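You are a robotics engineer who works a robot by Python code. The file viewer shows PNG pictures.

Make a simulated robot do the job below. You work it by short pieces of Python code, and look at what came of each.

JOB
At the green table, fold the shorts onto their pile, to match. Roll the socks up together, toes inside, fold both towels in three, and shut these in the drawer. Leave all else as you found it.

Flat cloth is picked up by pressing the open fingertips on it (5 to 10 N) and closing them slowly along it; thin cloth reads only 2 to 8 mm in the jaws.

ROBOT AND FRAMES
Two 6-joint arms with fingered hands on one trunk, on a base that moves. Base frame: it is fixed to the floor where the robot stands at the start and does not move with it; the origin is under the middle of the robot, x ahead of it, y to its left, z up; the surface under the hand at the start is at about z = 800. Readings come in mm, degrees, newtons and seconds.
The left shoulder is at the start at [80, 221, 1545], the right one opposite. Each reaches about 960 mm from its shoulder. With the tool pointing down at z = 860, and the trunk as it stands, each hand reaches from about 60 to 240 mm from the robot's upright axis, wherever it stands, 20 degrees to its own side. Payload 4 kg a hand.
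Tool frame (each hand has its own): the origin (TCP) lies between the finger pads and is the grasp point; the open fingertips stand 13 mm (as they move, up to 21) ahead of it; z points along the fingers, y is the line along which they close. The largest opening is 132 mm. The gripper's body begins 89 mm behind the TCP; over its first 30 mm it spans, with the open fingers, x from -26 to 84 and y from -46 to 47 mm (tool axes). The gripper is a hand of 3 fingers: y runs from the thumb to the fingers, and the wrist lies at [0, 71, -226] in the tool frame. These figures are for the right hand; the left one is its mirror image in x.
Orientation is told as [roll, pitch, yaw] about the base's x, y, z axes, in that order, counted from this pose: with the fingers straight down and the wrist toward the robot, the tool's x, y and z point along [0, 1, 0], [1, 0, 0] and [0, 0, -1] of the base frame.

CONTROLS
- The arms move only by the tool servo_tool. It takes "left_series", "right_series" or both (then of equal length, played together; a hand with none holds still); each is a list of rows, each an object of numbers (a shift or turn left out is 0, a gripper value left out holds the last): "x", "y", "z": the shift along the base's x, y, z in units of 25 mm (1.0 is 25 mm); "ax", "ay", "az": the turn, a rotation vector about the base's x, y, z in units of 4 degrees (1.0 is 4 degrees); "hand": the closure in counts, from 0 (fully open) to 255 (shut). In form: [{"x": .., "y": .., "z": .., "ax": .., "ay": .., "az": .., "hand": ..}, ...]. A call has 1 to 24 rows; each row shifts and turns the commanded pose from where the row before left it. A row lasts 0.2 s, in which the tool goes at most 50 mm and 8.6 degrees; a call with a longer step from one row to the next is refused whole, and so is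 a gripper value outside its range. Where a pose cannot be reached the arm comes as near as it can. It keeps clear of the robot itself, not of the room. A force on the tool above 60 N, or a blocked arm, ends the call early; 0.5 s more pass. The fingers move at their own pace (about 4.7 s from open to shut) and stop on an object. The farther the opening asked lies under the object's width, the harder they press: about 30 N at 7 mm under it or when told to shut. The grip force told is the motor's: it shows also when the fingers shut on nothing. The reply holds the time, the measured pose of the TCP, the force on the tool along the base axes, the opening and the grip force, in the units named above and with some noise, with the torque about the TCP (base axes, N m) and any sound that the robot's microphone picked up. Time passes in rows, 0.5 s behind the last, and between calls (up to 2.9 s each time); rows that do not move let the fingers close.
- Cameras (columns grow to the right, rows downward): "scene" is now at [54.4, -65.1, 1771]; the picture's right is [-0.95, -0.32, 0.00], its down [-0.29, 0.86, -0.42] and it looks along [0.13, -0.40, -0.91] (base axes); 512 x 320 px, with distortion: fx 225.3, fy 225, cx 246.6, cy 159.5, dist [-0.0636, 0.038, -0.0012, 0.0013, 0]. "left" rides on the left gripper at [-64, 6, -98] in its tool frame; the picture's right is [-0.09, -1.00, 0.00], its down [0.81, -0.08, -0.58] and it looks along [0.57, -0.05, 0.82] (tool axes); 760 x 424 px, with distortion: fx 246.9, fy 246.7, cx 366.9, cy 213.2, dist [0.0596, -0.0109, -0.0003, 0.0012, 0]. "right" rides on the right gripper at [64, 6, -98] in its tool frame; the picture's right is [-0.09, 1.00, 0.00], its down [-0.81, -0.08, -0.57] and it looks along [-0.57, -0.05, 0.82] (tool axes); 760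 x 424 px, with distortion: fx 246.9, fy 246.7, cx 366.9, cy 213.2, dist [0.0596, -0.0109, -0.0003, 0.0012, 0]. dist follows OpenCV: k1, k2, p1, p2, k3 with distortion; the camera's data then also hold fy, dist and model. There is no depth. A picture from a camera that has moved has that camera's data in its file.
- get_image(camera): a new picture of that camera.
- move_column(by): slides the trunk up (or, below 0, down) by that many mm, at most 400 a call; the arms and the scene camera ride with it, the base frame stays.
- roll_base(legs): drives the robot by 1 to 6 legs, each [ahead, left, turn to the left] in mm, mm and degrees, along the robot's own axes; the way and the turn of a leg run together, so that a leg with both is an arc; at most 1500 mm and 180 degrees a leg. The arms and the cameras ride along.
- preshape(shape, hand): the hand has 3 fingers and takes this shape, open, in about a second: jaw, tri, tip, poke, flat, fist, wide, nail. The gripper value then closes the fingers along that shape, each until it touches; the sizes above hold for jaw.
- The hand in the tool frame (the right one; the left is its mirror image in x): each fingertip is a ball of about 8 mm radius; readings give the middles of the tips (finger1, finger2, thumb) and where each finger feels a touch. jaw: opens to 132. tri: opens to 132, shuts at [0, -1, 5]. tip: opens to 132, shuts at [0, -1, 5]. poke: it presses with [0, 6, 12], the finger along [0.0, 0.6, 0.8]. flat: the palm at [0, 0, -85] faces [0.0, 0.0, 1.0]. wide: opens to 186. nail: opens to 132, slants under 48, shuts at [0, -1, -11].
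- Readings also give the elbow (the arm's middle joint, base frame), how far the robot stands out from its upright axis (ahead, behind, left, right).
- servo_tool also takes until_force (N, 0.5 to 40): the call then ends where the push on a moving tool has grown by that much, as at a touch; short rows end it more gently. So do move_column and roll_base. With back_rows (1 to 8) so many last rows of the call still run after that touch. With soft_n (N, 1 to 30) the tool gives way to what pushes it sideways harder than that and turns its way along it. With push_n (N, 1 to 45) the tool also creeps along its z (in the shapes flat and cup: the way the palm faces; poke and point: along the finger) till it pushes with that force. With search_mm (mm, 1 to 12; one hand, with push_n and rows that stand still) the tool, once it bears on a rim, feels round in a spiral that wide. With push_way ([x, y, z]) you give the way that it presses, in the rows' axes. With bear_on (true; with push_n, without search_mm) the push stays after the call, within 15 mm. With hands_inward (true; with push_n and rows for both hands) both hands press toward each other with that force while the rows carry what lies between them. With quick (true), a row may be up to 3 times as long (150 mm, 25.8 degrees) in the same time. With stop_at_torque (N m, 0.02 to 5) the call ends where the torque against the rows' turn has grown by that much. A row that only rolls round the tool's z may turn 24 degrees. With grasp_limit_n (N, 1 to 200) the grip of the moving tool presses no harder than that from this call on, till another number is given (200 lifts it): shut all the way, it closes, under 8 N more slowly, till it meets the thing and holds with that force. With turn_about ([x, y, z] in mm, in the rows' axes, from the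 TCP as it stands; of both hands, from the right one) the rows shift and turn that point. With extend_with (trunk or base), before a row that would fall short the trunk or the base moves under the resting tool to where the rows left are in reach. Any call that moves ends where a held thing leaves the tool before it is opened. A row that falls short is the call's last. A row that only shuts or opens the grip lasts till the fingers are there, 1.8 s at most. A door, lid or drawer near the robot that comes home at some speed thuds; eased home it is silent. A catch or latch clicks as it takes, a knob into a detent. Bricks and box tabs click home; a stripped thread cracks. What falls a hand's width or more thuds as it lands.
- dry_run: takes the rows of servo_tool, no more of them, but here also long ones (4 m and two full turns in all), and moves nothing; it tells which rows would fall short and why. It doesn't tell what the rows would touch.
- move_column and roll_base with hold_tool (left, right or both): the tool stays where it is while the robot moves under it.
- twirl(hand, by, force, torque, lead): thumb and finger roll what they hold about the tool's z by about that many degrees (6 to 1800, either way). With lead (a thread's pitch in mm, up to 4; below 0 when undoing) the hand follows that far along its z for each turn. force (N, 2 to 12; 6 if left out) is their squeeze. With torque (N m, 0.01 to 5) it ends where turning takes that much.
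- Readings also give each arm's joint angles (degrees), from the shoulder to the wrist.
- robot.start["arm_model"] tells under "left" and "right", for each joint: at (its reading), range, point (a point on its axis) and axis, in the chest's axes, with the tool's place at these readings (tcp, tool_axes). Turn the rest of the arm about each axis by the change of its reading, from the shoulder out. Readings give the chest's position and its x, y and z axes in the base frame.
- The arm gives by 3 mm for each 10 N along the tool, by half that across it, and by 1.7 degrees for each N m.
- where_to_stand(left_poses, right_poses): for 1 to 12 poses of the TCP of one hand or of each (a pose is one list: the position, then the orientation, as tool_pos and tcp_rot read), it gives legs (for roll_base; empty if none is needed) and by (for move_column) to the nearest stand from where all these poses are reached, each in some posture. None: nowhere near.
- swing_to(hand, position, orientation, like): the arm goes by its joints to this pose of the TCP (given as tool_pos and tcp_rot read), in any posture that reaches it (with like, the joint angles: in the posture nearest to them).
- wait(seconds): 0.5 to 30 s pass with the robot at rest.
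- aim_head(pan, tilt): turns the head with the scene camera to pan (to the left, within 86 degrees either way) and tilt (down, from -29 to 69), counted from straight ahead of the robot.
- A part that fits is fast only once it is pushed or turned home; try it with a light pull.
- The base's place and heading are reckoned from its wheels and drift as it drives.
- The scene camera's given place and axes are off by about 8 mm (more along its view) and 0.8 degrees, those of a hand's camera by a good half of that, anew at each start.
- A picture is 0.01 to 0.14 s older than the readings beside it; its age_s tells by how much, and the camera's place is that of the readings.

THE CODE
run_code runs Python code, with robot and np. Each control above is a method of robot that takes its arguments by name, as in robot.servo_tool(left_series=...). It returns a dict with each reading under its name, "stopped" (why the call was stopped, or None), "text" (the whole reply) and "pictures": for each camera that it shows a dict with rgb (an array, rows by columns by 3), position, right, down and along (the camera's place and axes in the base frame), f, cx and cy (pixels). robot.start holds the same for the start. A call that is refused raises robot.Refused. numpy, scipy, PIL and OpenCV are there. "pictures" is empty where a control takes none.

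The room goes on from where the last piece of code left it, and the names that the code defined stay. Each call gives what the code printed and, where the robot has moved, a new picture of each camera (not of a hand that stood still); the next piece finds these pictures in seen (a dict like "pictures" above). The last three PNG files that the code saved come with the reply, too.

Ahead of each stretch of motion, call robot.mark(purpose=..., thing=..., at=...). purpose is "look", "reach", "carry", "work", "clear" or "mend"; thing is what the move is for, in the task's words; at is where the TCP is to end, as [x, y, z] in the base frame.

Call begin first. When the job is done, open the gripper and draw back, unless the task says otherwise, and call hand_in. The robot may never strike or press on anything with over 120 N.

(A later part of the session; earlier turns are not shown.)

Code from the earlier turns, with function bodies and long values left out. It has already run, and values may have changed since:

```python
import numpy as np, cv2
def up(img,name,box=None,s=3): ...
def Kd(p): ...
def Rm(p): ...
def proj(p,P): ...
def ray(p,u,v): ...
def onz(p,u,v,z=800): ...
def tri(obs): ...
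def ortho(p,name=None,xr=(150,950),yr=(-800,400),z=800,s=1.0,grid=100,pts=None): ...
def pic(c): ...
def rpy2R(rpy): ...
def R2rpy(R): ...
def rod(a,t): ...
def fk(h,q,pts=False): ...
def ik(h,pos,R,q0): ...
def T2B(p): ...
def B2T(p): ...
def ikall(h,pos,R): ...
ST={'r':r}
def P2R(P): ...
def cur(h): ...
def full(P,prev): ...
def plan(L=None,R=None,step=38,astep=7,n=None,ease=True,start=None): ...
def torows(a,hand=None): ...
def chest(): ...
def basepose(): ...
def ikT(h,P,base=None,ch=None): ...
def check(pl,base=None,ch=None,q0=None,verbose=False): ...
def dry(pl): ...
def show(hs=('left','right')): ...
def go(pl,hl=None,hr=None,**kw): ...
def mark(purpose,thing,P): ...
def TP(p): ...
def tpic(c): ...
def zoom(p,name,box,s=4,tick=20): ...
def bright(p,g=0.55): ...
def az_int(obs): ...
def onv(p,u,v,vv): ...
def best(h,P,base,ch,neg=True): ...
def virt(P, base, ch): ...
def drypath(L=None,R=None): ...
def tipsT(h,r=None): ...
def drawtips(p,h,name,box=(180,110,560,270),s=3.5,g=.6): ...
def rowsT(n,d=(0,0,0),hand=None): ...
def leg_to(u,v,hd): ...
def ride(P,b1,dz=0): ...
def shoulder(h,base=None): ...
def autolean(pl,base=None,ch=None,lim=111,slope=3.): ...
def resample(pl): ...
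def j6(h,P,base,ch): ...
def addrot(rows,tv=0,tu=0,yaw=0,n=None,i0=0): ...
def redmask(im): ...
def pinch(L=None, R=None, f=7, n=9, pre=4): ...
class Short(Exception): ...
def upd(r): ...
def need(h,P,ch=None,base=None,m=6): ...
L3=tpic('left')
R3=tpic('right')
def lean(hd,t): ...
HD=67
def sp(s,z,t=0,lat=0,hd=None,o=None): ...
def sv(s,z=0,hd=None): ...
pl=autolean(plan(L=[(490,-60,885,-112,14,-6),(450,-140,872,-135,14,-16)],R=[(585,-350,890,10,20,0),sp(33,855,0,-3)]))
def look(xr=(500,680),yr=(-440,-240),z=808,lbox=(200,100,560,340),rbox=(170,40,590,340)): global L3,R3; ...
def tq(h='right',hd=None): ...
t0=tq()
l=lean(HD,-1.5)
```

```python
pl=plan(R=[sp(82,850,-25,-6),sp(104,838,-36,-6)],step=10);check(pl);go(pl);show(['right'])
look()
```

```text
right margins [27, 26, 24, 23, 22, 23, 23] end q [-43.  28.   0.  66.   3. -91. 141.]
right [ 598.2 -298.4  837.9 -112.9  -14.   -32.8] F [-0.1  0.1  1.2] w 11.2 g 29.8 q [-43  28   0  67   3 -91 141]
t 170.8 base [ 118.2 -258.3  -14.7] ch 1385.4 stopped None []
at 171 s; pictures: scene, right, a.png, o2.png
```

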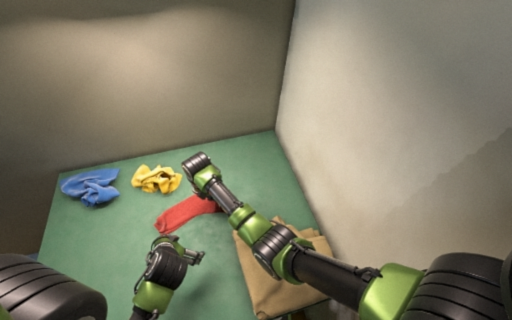

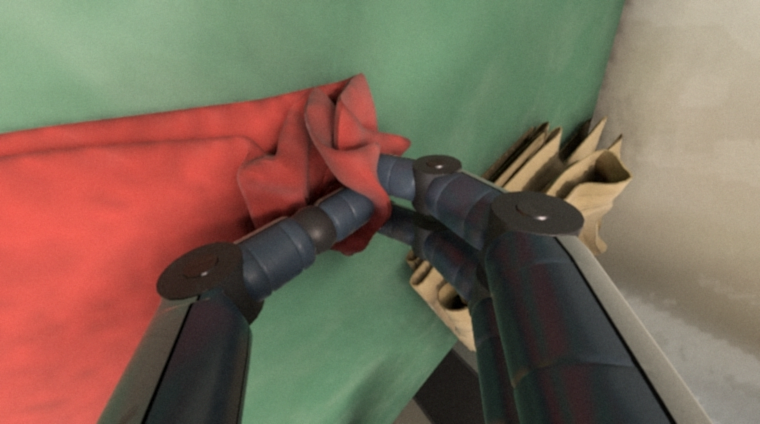

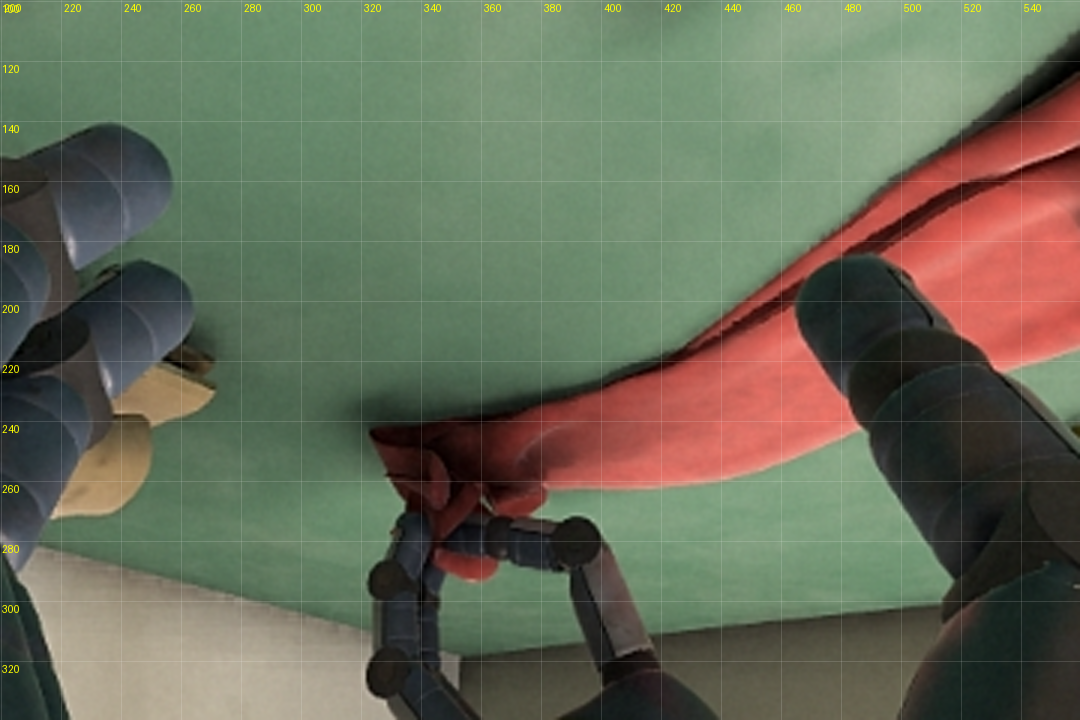

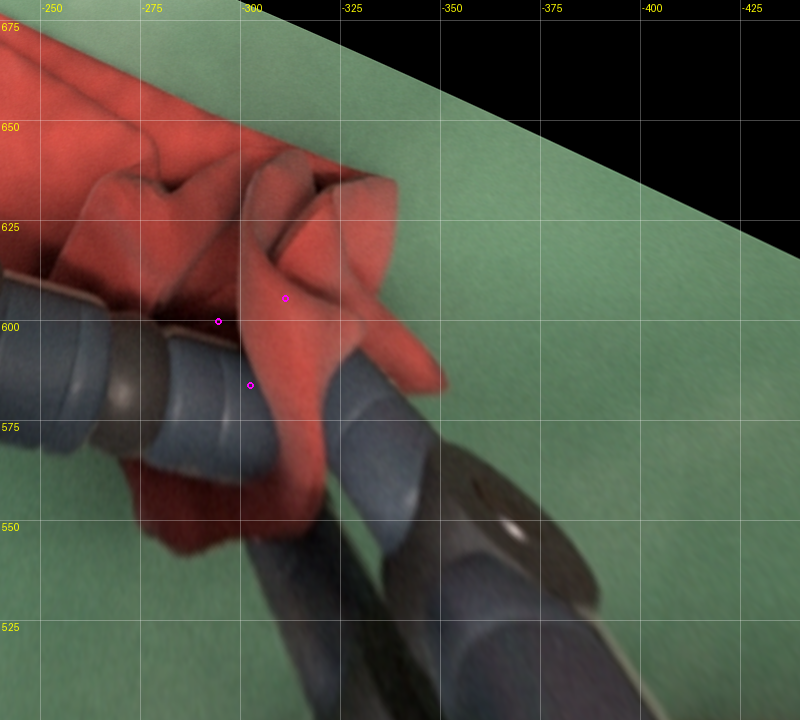

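```python
pl=plan(R=[sp(116,839,-26,-6),sp(134,834,-12,-6),sp(140,842,-6,-6),sp(120,872,0,-6)],step=8,astep=5);print(len(pl['right']))
go(pl,hr=[240,222,210,205,205,205,205,205,205,195,180,165]);show(['right'])
look(xr=(520,700),yr=(-400,-200),z=815)
```

```text
13
right [ 6.050e+02 -2.838e+02  8.718e+02 -1.130e+02  1.000e-01 -1.000e-01] F [ 0.2  0.3 -0.2] w 44.8 g 0.1 q [-33  13   0  94  29 -80 133]
t 173.7 base [ 118.2 -258.3  -14.7] ch 1385.4 stopped None []
at 174 s; pictures: scene, right, a.png, o2.png
```

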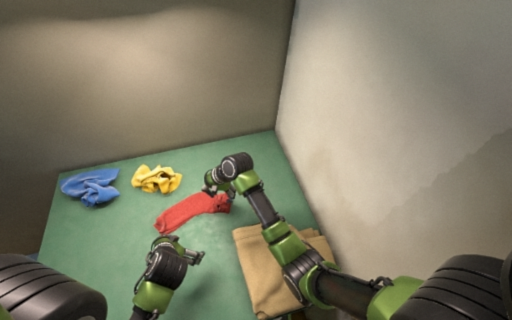

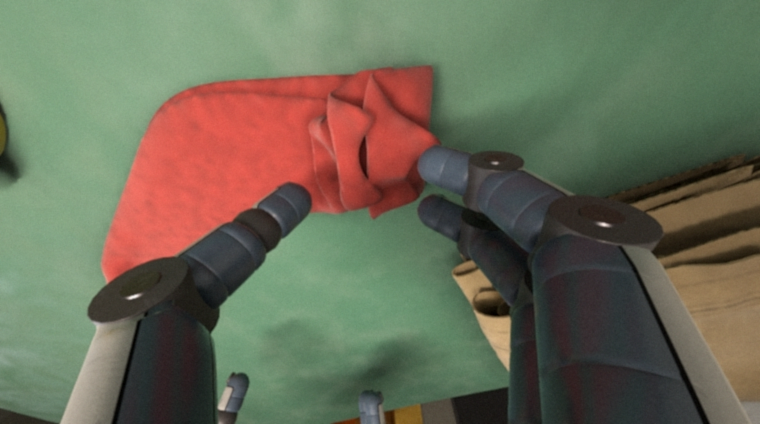

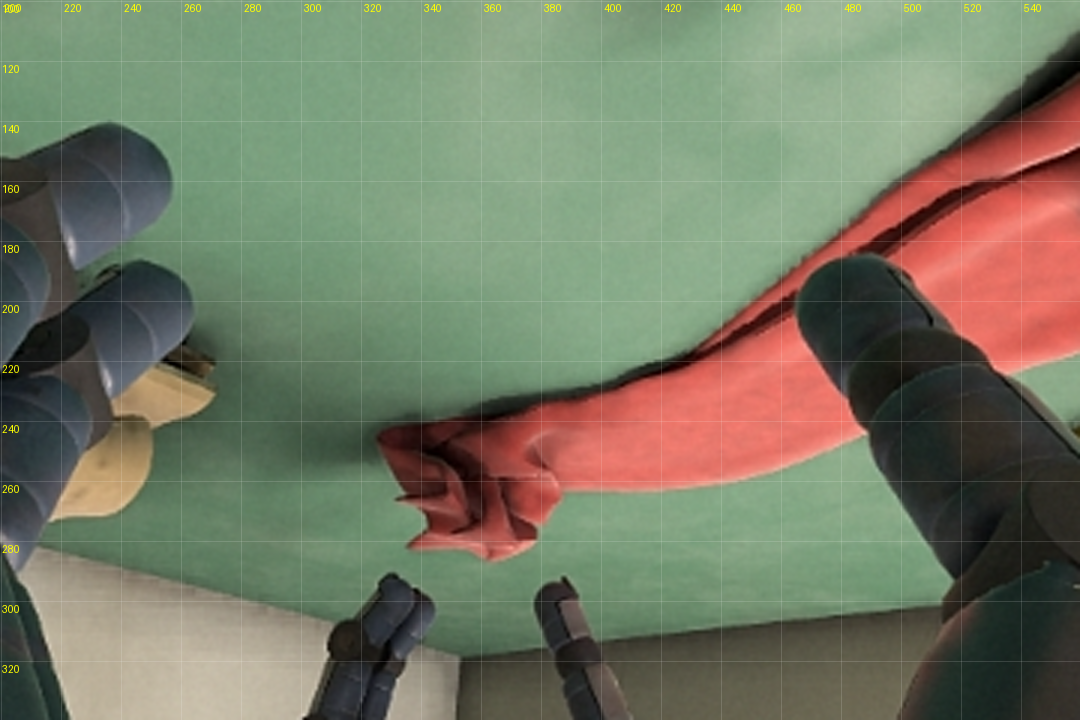

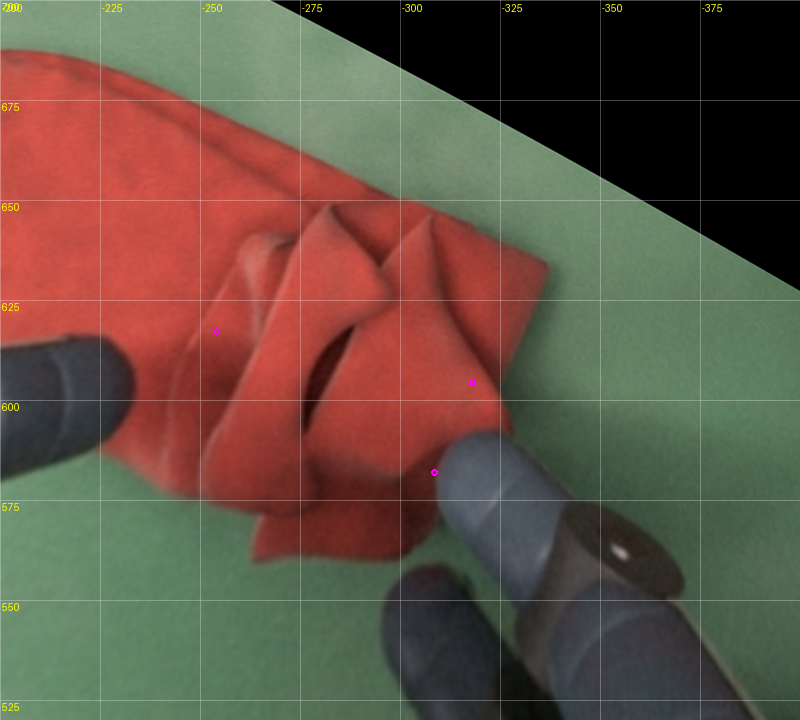

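```python
mark("work","socks",sp(95,820))
pl=plan(R=[sp(86,862,14,-6),sp(86,828,18,-6)],step=15);check(pl);go(pl,hr=163)
upd(robot.servo_tool(right_series=rowsT(3),push_n=4));show(['right']);print(tipsT('right').round())
look(xr=(520,700),yr=(-400,-200),z=815)
```

```text
right margins [34, 35, 37, 39, 41, 43, 44, 45] end q [-22.   3.   0.  94.  52. -69. 113.]
  >> left_mean force: [-0.31, 0.43, -0.4]
  >> right_mean force: [0.11, -0.2, -0.23]
right [ 591.3 -314.4  824.3 -113.     6.9   16.6] F [ 0.7 -0.6  0.4] w 45.8 g 0.0 q [-22   3   0  94  52 -69 113]
t 176.8 base [ 118.2 -258.3  -14.7] ch 1385.4 stopped None []
[[ 592. -345.  809.]
 [ 569. -336.  809.]
 [ 604. -284.  831.]]
at 177 s; pictures: scene, right, a.png, o2.png
```

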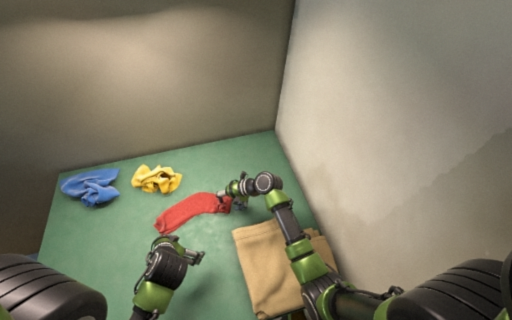

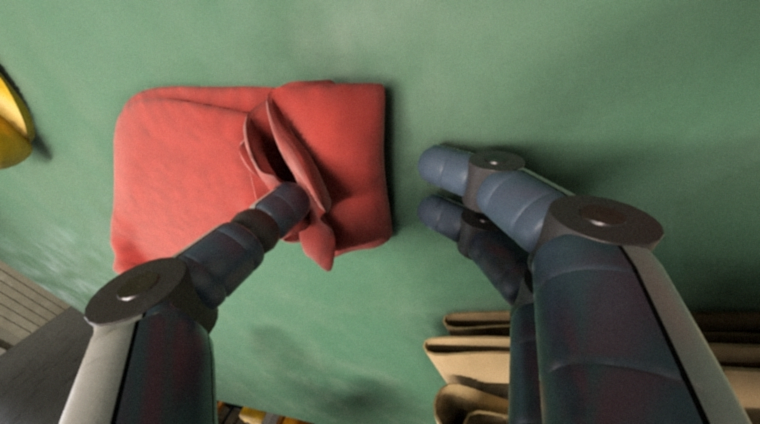

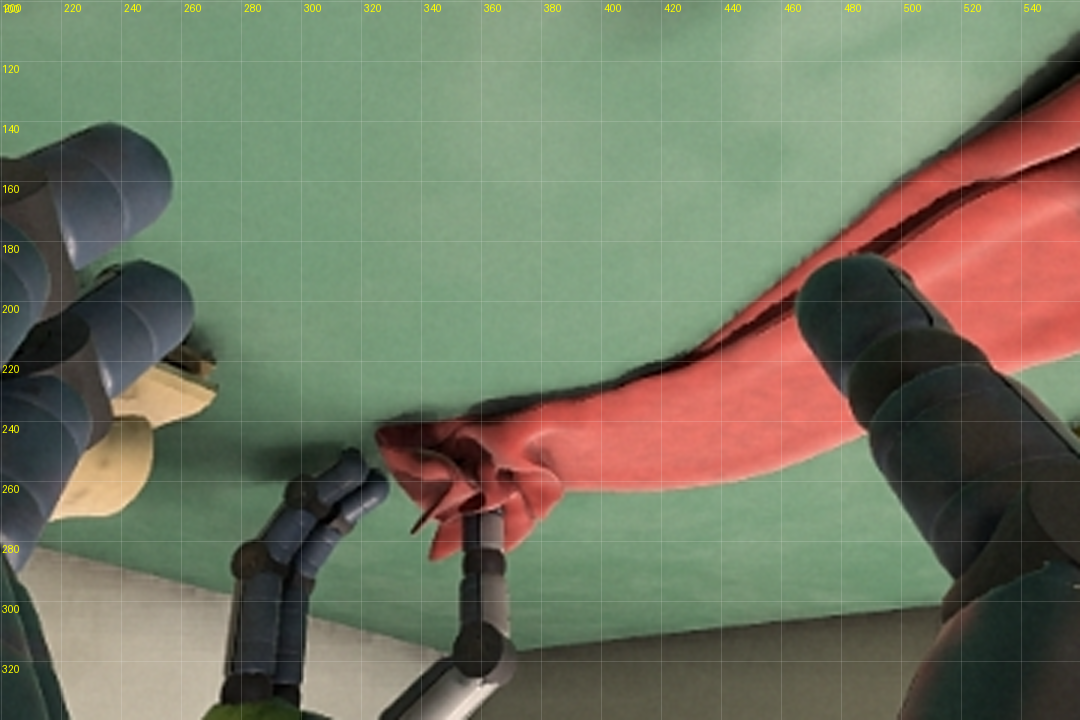

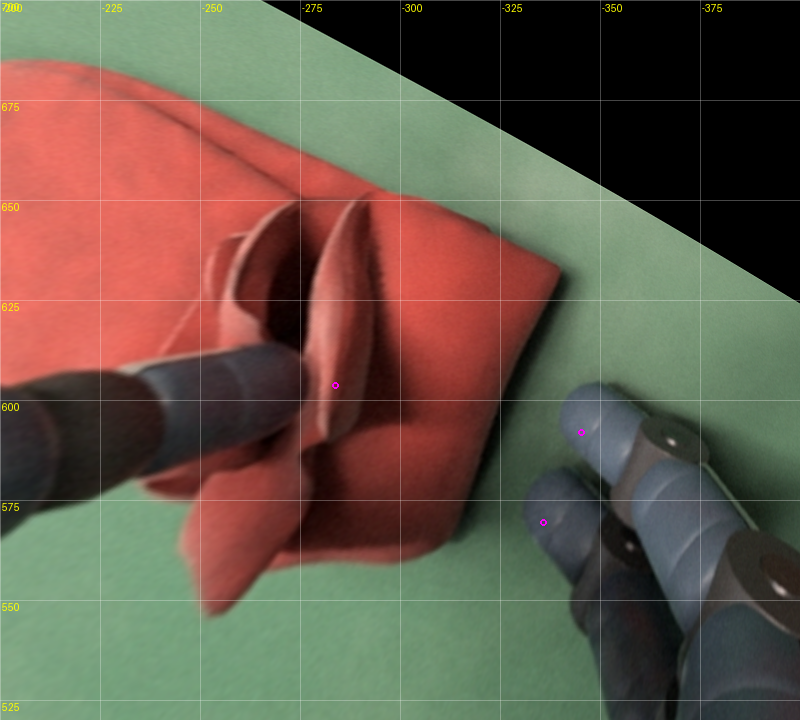

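```python
def add(a,b): return tuple(np.add(a,b))
Rs=rowsT(2,add(sv(9,-.5),sv(3,0,HD-90)),hand=163)+rowsT(8,sv(14,-6),(163,255))+rowsT(2,hand=255)
upd(robot.servo_tool(right_series=Rs,push_n=4));show(['right']);print(tipsT('right').round())
look(xr=(520,700),yr=(-400,-200),z=815)
```

```text
>> left_mean force: [-0.3, 0.43, -0.39]
  >> right_mean force: [-0.84, -0.87, 3.32]
right [ 602.8 -293.6  816.6 -113.     7.    16.6] F [-0.6 -1.4  3.3] w 14.4 g 30.5 q [-25   5   0  90  51 -66 114]
t 179.6 base [ 118.2 -258.3  -14.7] ch 1385.4 stopped None []
[[ 610. -307.  809.]
 [ 589. -297.  810.]
 [ 605. -288.  819.]]
at 180 s; pictures: scene, right, a.png, o2.png
```

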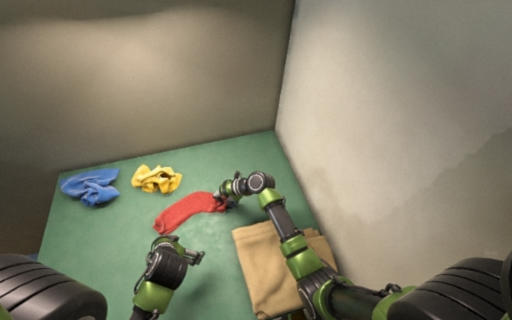

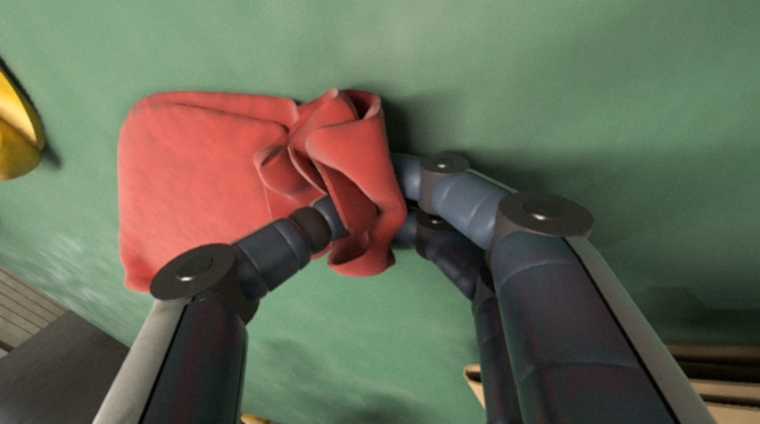

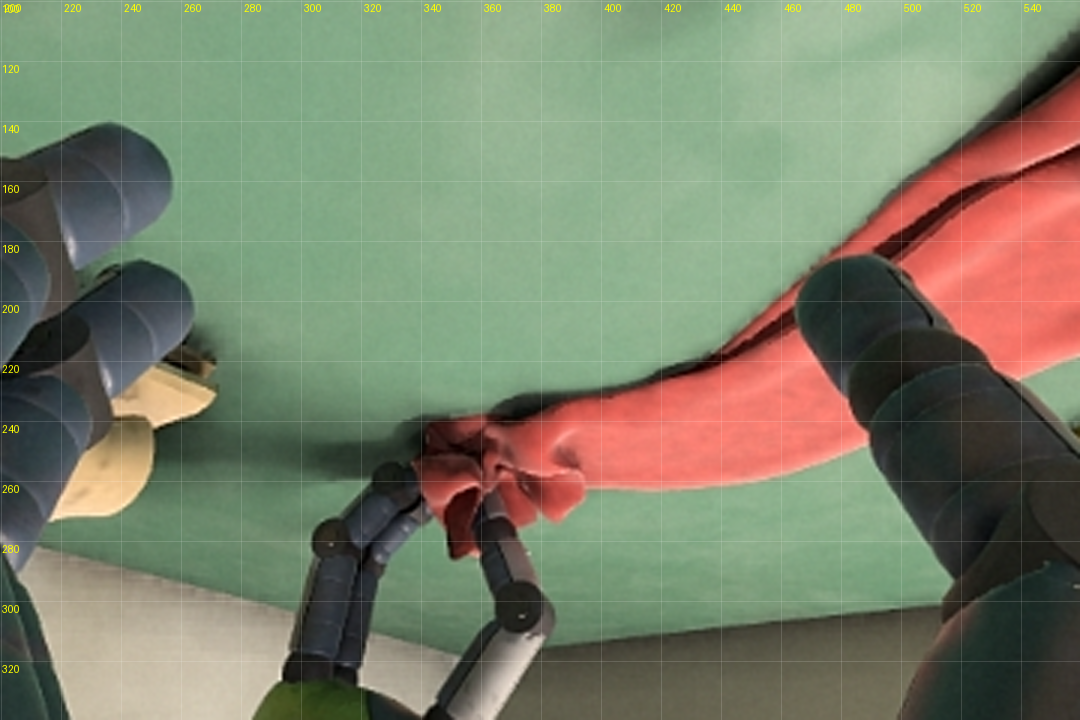

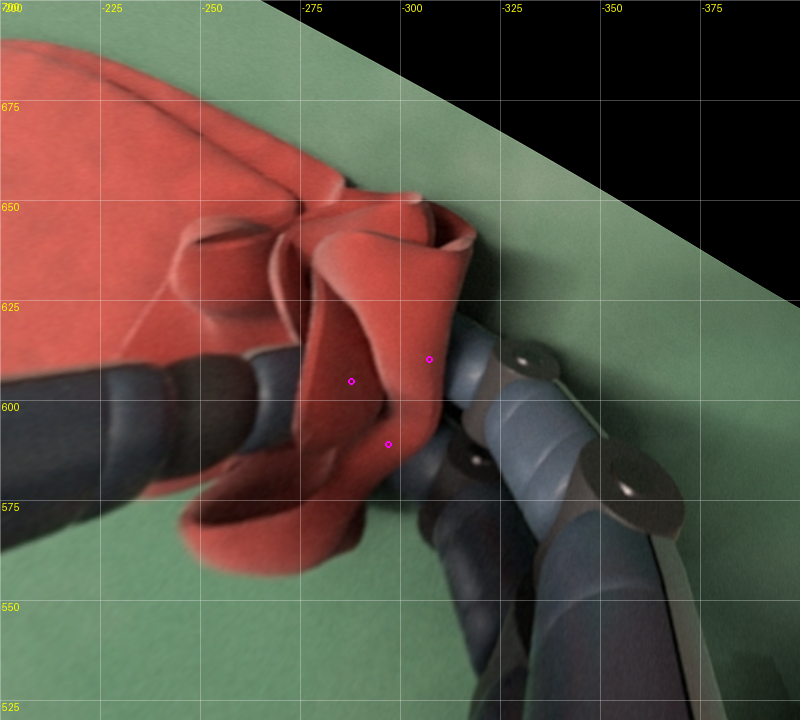

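```python
pl=plan(R=[sp(95,826,18,-9),sp(55,836,16,-9),sp(52,856,0,-9)],step=14);check(pl);go(pl);show(['right'])
look(xr=(500,700),yr=(-420,-200),z=815)
```

```text
right margins [49, 48, 46, 45, 43, 41, 40, 37, 34, 31] end q [-25.   7.   0. 100.  33. -83. 127.]
right [ 5.809e+02 -3.477e+02  8.542e+02 -1.129e+02  2.000e-01 -1.000e-01] F [ 0.1  0.  -0.8] w 13.1 g 30.3 q [-26   7   0 100  32 -83 126]
t 182.0 base [ 118.2 -258.3  -14.7] ch 1385.4 stopped None []
at 182 s; pictures: scene, right, a.png, o2.png
```

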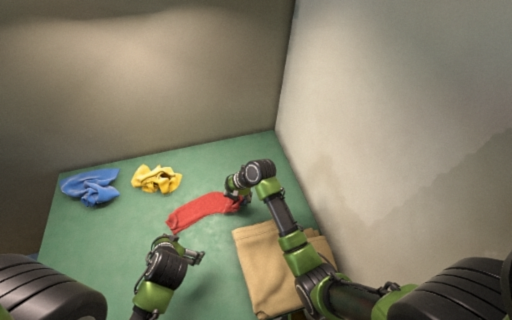

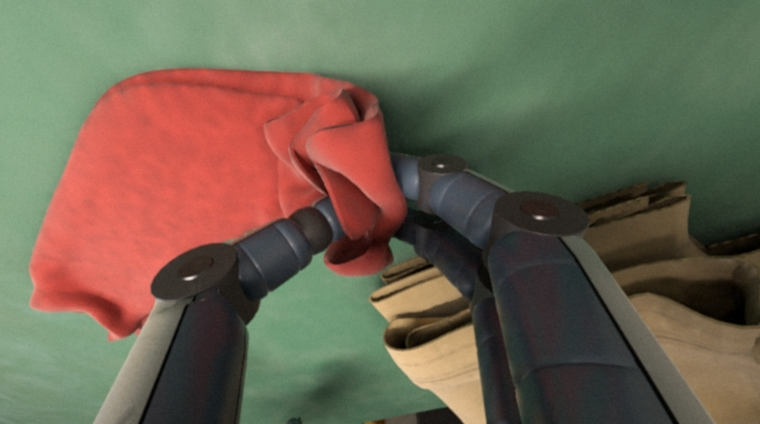

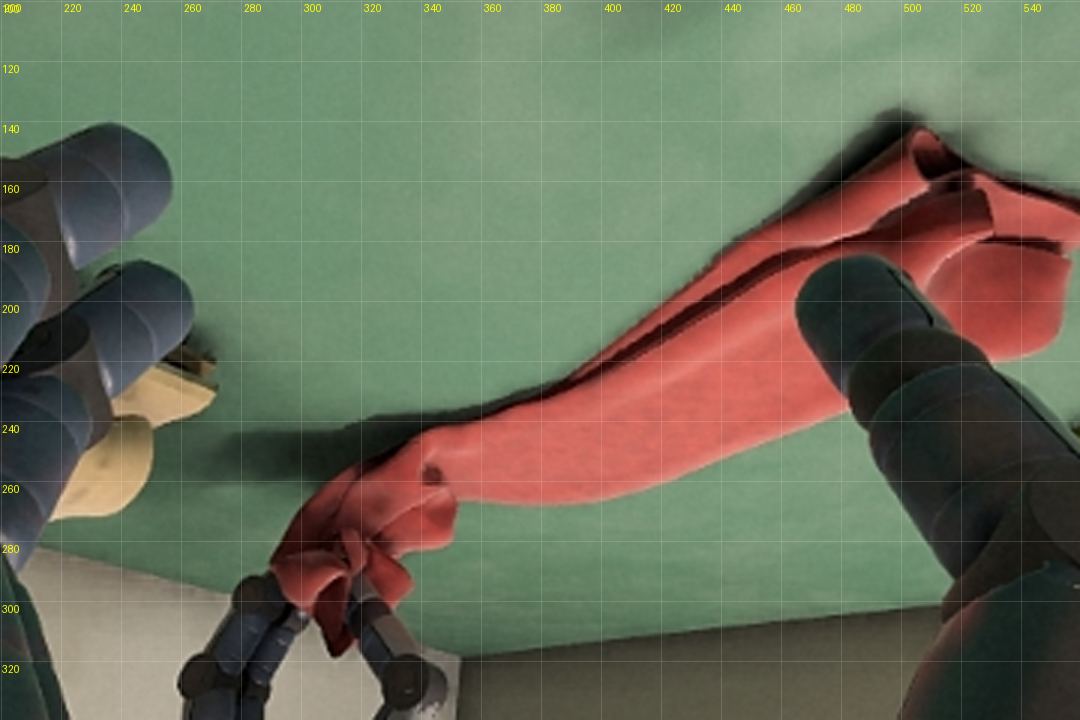

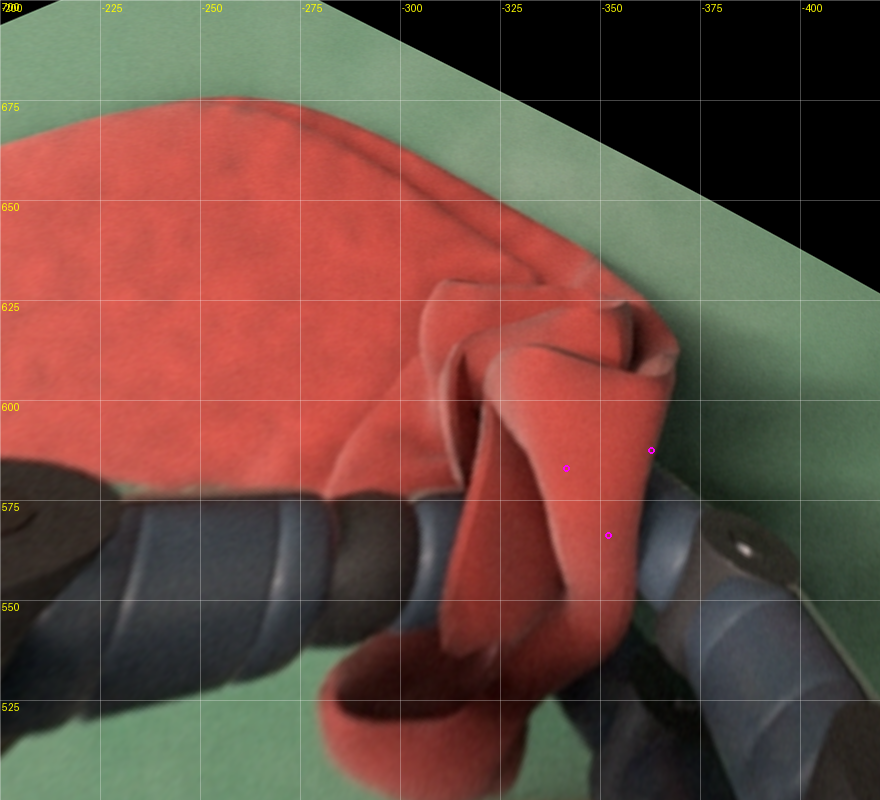

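```python
pl=plan(R=[sp(75,866,-16,-10),sp(108,862,-33,-10),sp(134,848,-44,-10)],step=12);check(pl);go(pl);show(['right'])
look(xr=(520,700),yr=(-380,-180),z=820)
```

```text
right margins [32, 30, 27, 25, 23, 21, 21, 21, 22, 24, 25] end q [-46.  39.   0.  47.  -2. -89. 144.]
right [ 613.8 -271.8  847.8 -113.3  -17.3  -40.6] F [-1.3 -0.3  1.8] w 11.2 g 30.2 q [-46  39   0  47  -2 -90 145]
t 184.6 base [ 118.2 -258.3  -14.7] ch 1385.4 stopped None []
at 185 s; pictures: scene, right, a.png, o2.png
```

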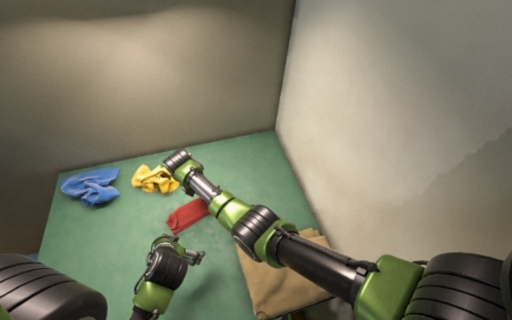

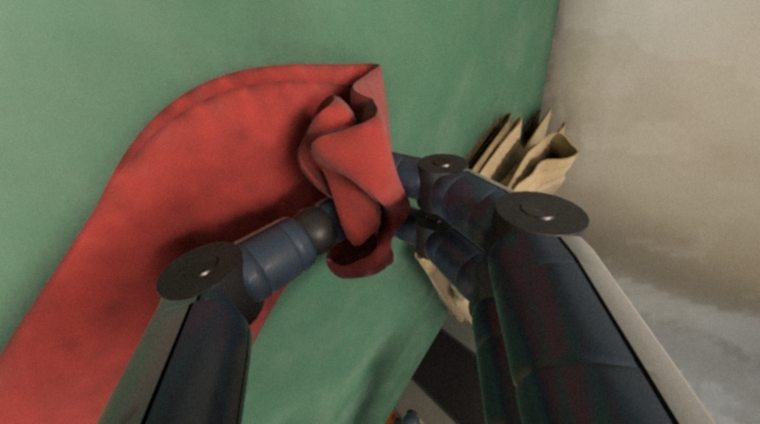

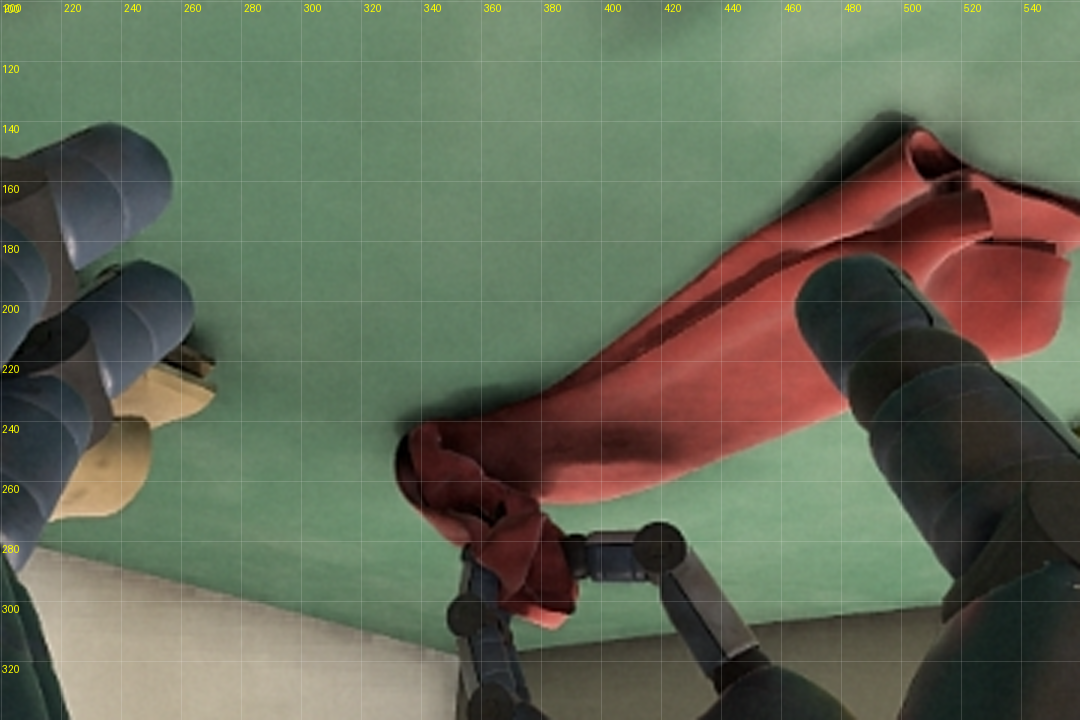

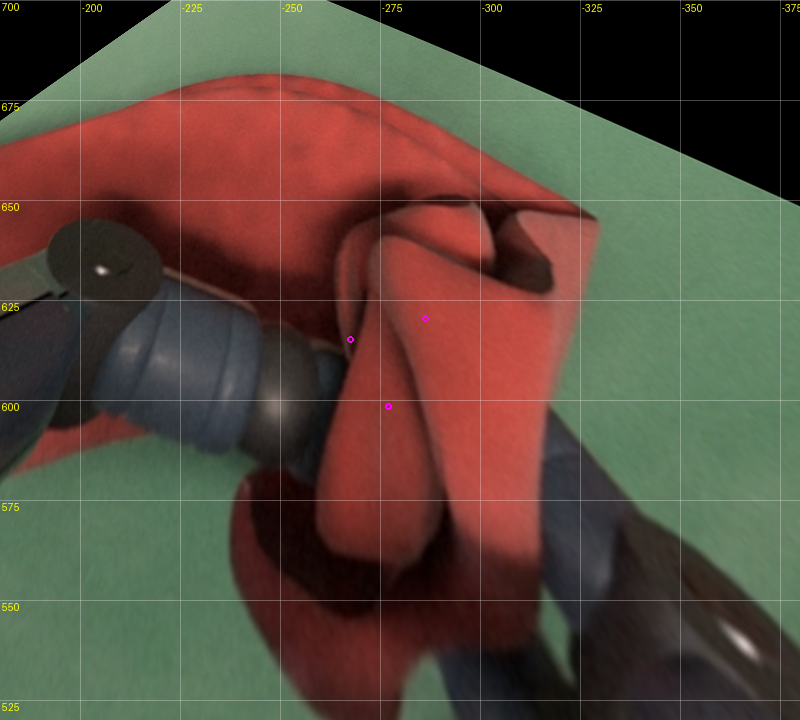

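```python
pl=plan(R=[sp(146,846,-32,-10),sp(160,838,-14,-10),sp(164,846,-6,-10),sp(135,880,5,-10)],step=8,astep=5);print(len(pl['right']))
go(pl,hr=[238,218,202,195,195,195,195,195,195,190,180,170,160]);show(['right'])
look(xr=(520,700),yr=(-380,-180),z=820)
```

```text
16
right [ 613.4 -271.7  879.7 -112.9    2.1    4.7] F [-0.5  1.2 -0.5] w 47.0 g 0.1 q [-32  13   0  95  34 -77 132]
t 188.1 base [ 118.2 -258.3  -14.7] ch 1385.4 stopped None []
at 188 s; pictures: scene, right, a.png, o2.png
```

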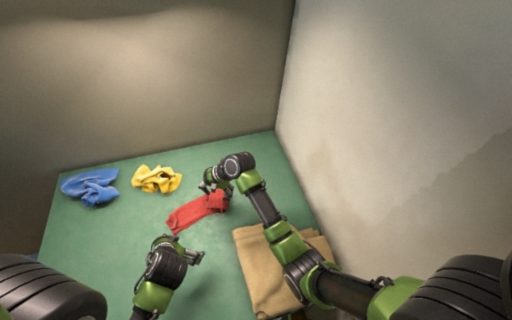

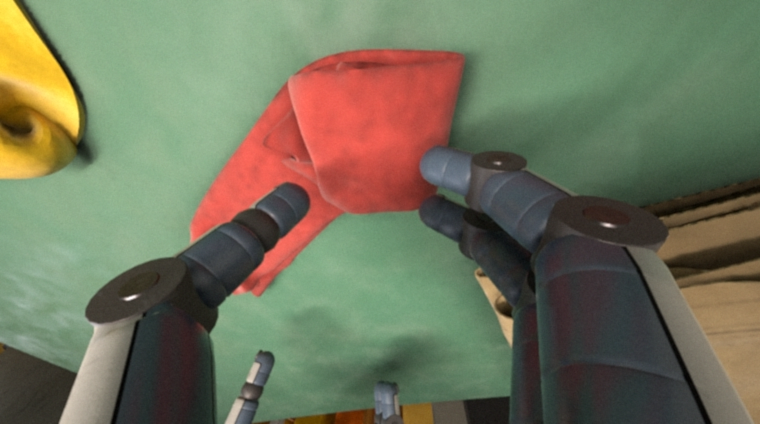

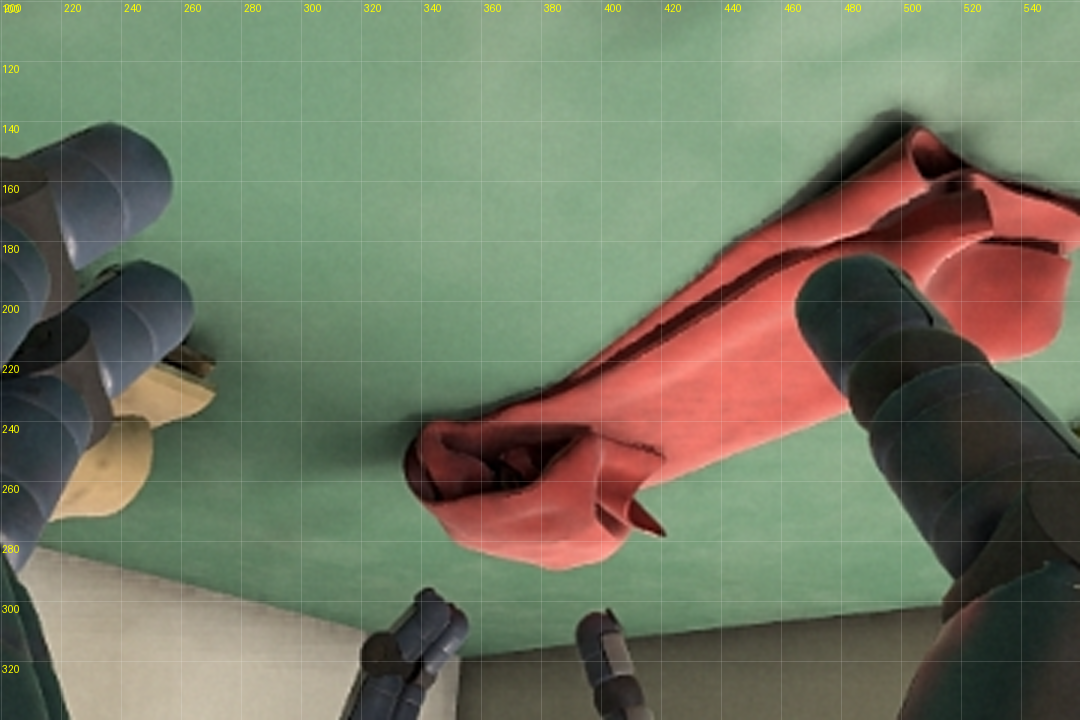

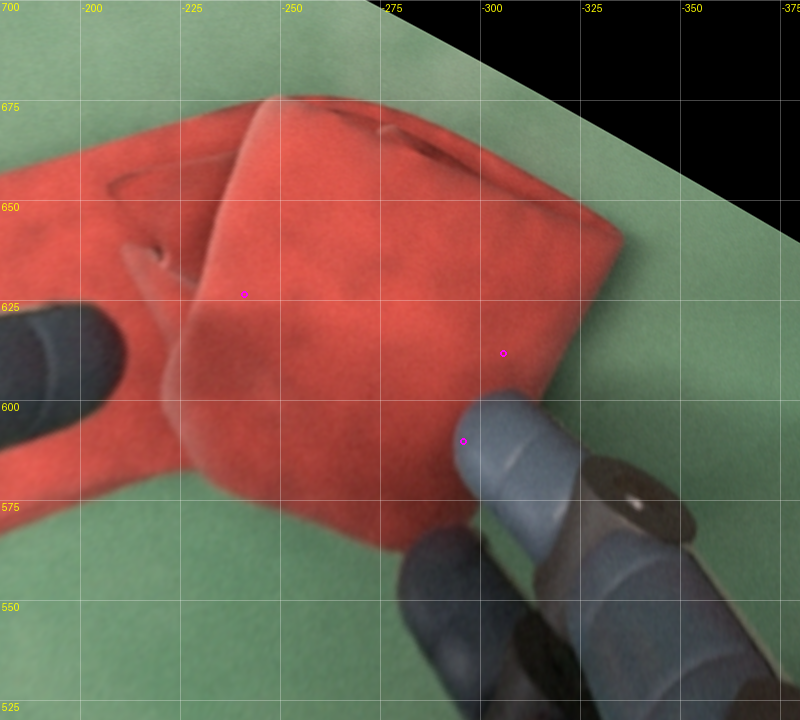

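```python
B0=np.array([600.,-315.]);HD=72
pl=plan(R=[sp(45,868,6,0),sp(45,824,7,0)],step=12);check(pl);go(pl,hr=[130,100,72,66]);show(['right']);print(tipsT('right').round())
look(xr=(520,700),yr=(-380,-180),z=820)
```

```text
right margins [37, 37, 36, 38, 39, 41, 42, 42] end q [-30.  13.   0.  85.  40. -72. 120.]
right [ 613.9 -272.3  824.6 -108.     1.9    6.8] F [0.3 0.2 0.3] w 97.3 g 0.0 q [-30  13   0  86  40 -72 121]
t 190.1 base [ 118.2 -258.3  -14.7] ch 1385.4 stopped None []
[[ 609. -329.  813.]
 [ 585. -321.  812.]
 [ 632. -217.  827.]]
at 190 s; pictures: scene, right, a.png, o2.png
```

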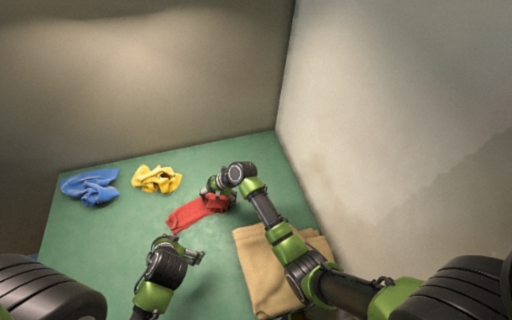

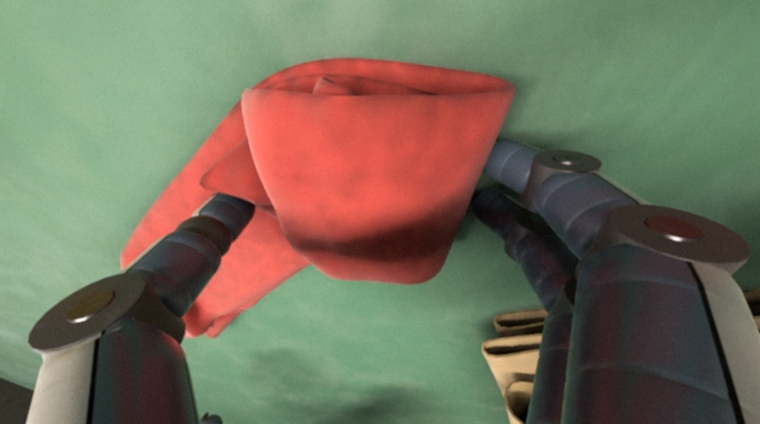

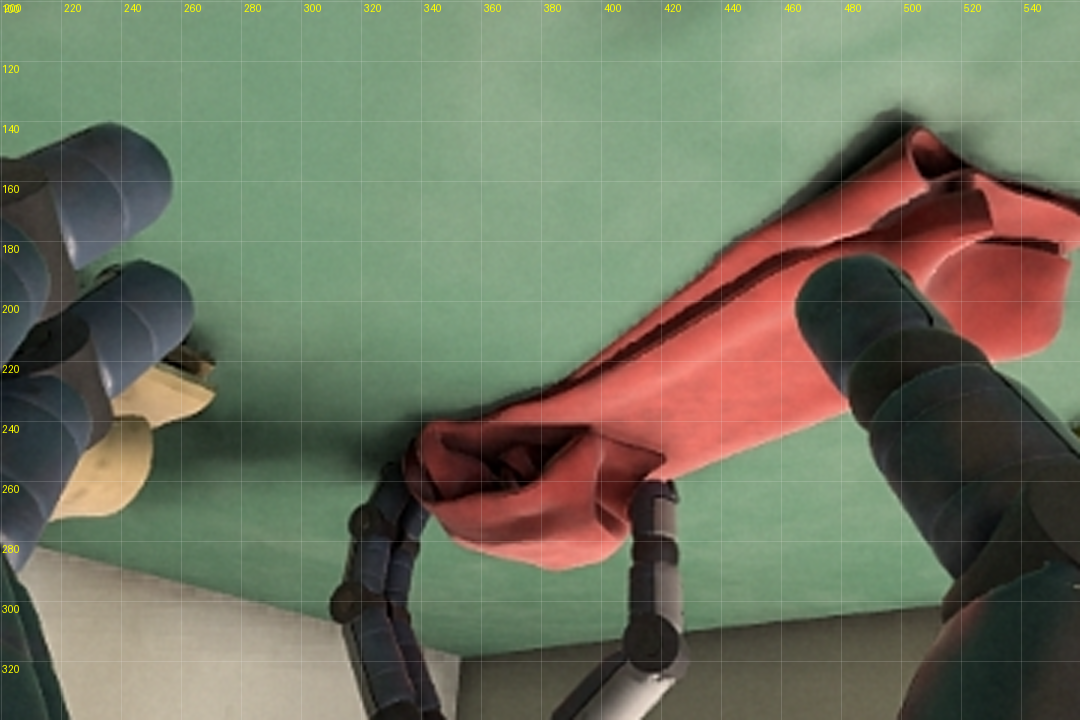

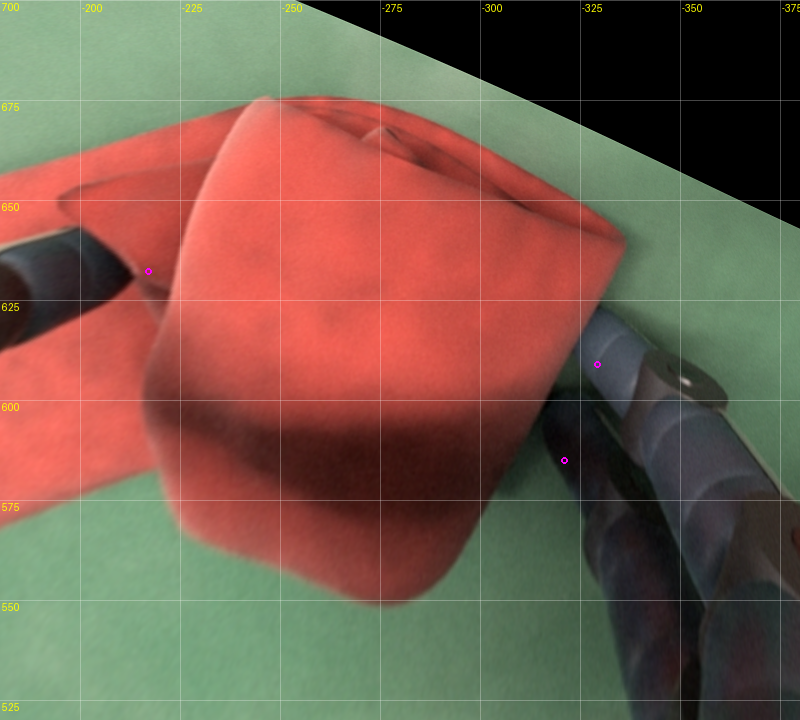

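```python
def dspace(c): return 16+132*(1-c/255.)+1
W=[];hs=[]
for c in np.linspace(66,195,11)[1:]:
    d=dspace(c);t=np.degrees(np.arcsin(13/d));W.append(sp(-11+d/2,821.8,t,0));hs.append(float(round(c)))
a=np.array([cur('right')]+W)
go({'right':a},hr=hs);show(['right']);print(tipsT('right').round())
look(xr=(520,700),yr=(-380,-180),z=820)
```

```text
right [ 603.9 -302.7  821.9 -108.     4.9   14.9] F [ 0.2 -0.6 -0.5] w 25.0 g 10.6 q [-24   7   0  89  51 -72 111]
t 192.8 base [ 118.2 -258.3  -14.7] ch 1385.4 stopped None []
[[ 612. -319.  816.]
 [ 589. -311.  817.]
 [ 608. -292.  826.]]
at 193 s; pictures: scene, right, a.png, o2.png
```

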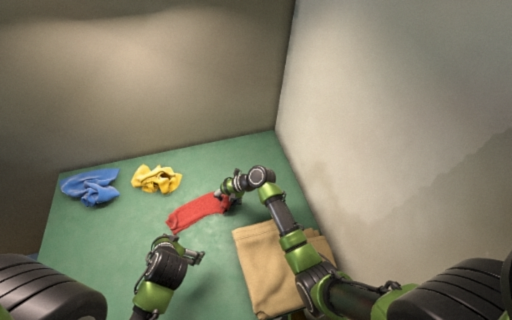

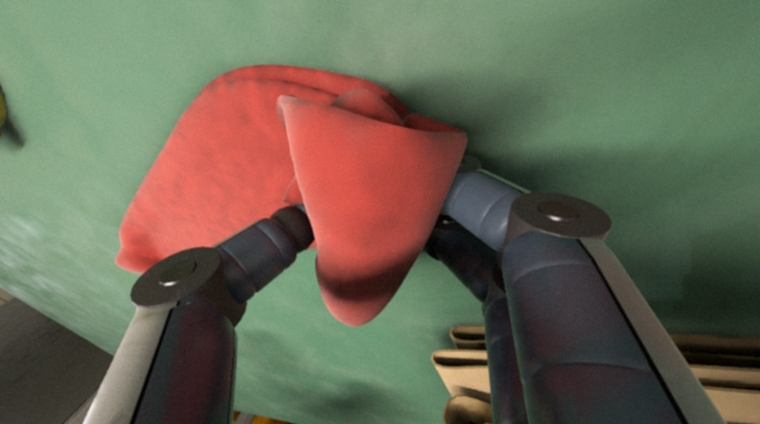

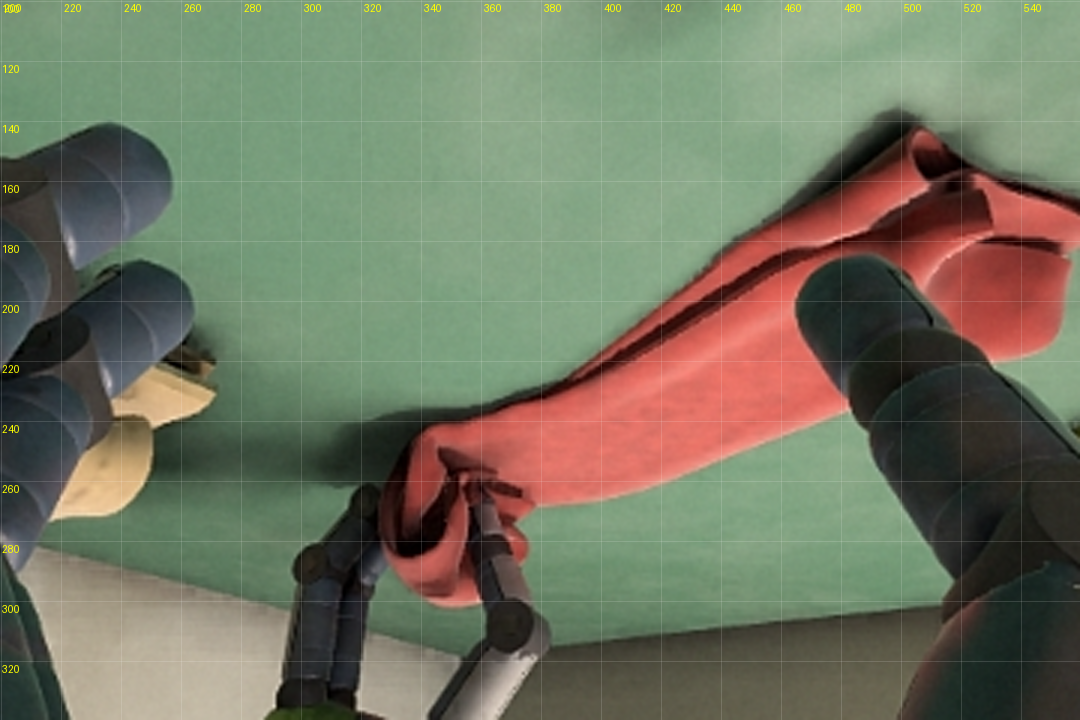

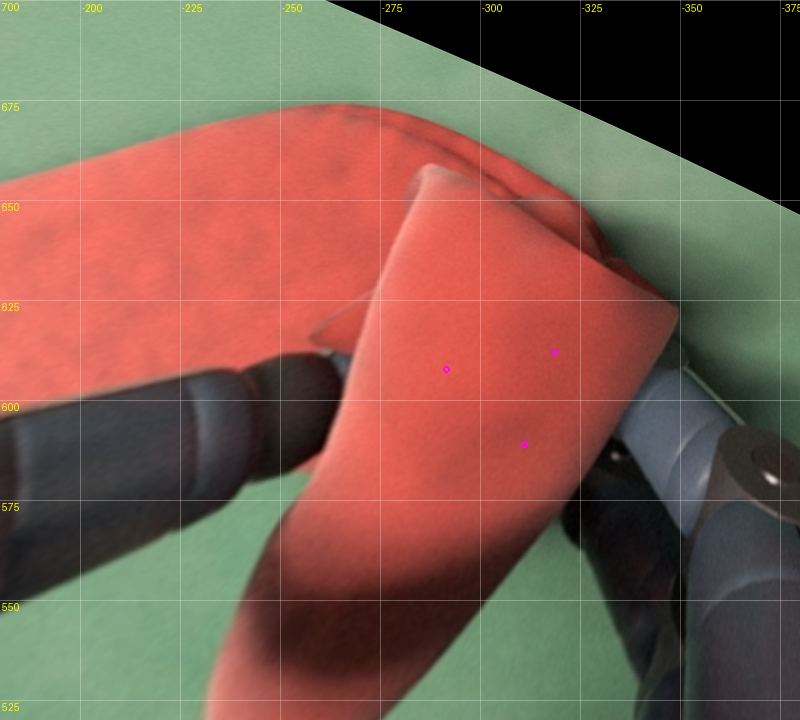

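```python
def ap(u,v,z,hd,t): return (u,v,z,hd-180,*lean(hd,t))
pl=plan(R=[ap(600,-312,842,73,0),ap(598,-318,862,77,-25),ap(602,-305,862,82,-45),ap(609,-275,846,86,-48)],step=12);check(pl)
upd(robot.servo_tool(right_series=rowsT(2,hand=220)))
go(pl);show(['right'])
look(xr=(520,700),yr=(-380,-180),z=820)
```

```text
right margins [42, 41, 37, 34, 30, 26, 22, 20, 18, 17, 16, 17, 18, 20, 22] end q [-50.  35.   0.  53.  -6. -93. 129.]
  >> left_mean force: [-0.3, 0.28, -0.42]
  >> right_mean force: [0.02, -0.18, -0.57]
right [ 608.8 -275.5  845.1  -94.1   -3.2  -48. ] F [-1.8 -0.7  1.2] w 15.4 g 0.6 q [-50  34   0  54  -6 -93 129]
t 198.1 base [ 118.2 -258.3  -14.7] ch 1385.4 stopped None []
at 198 s; pictures: scene, right, a.png, o2.png
```

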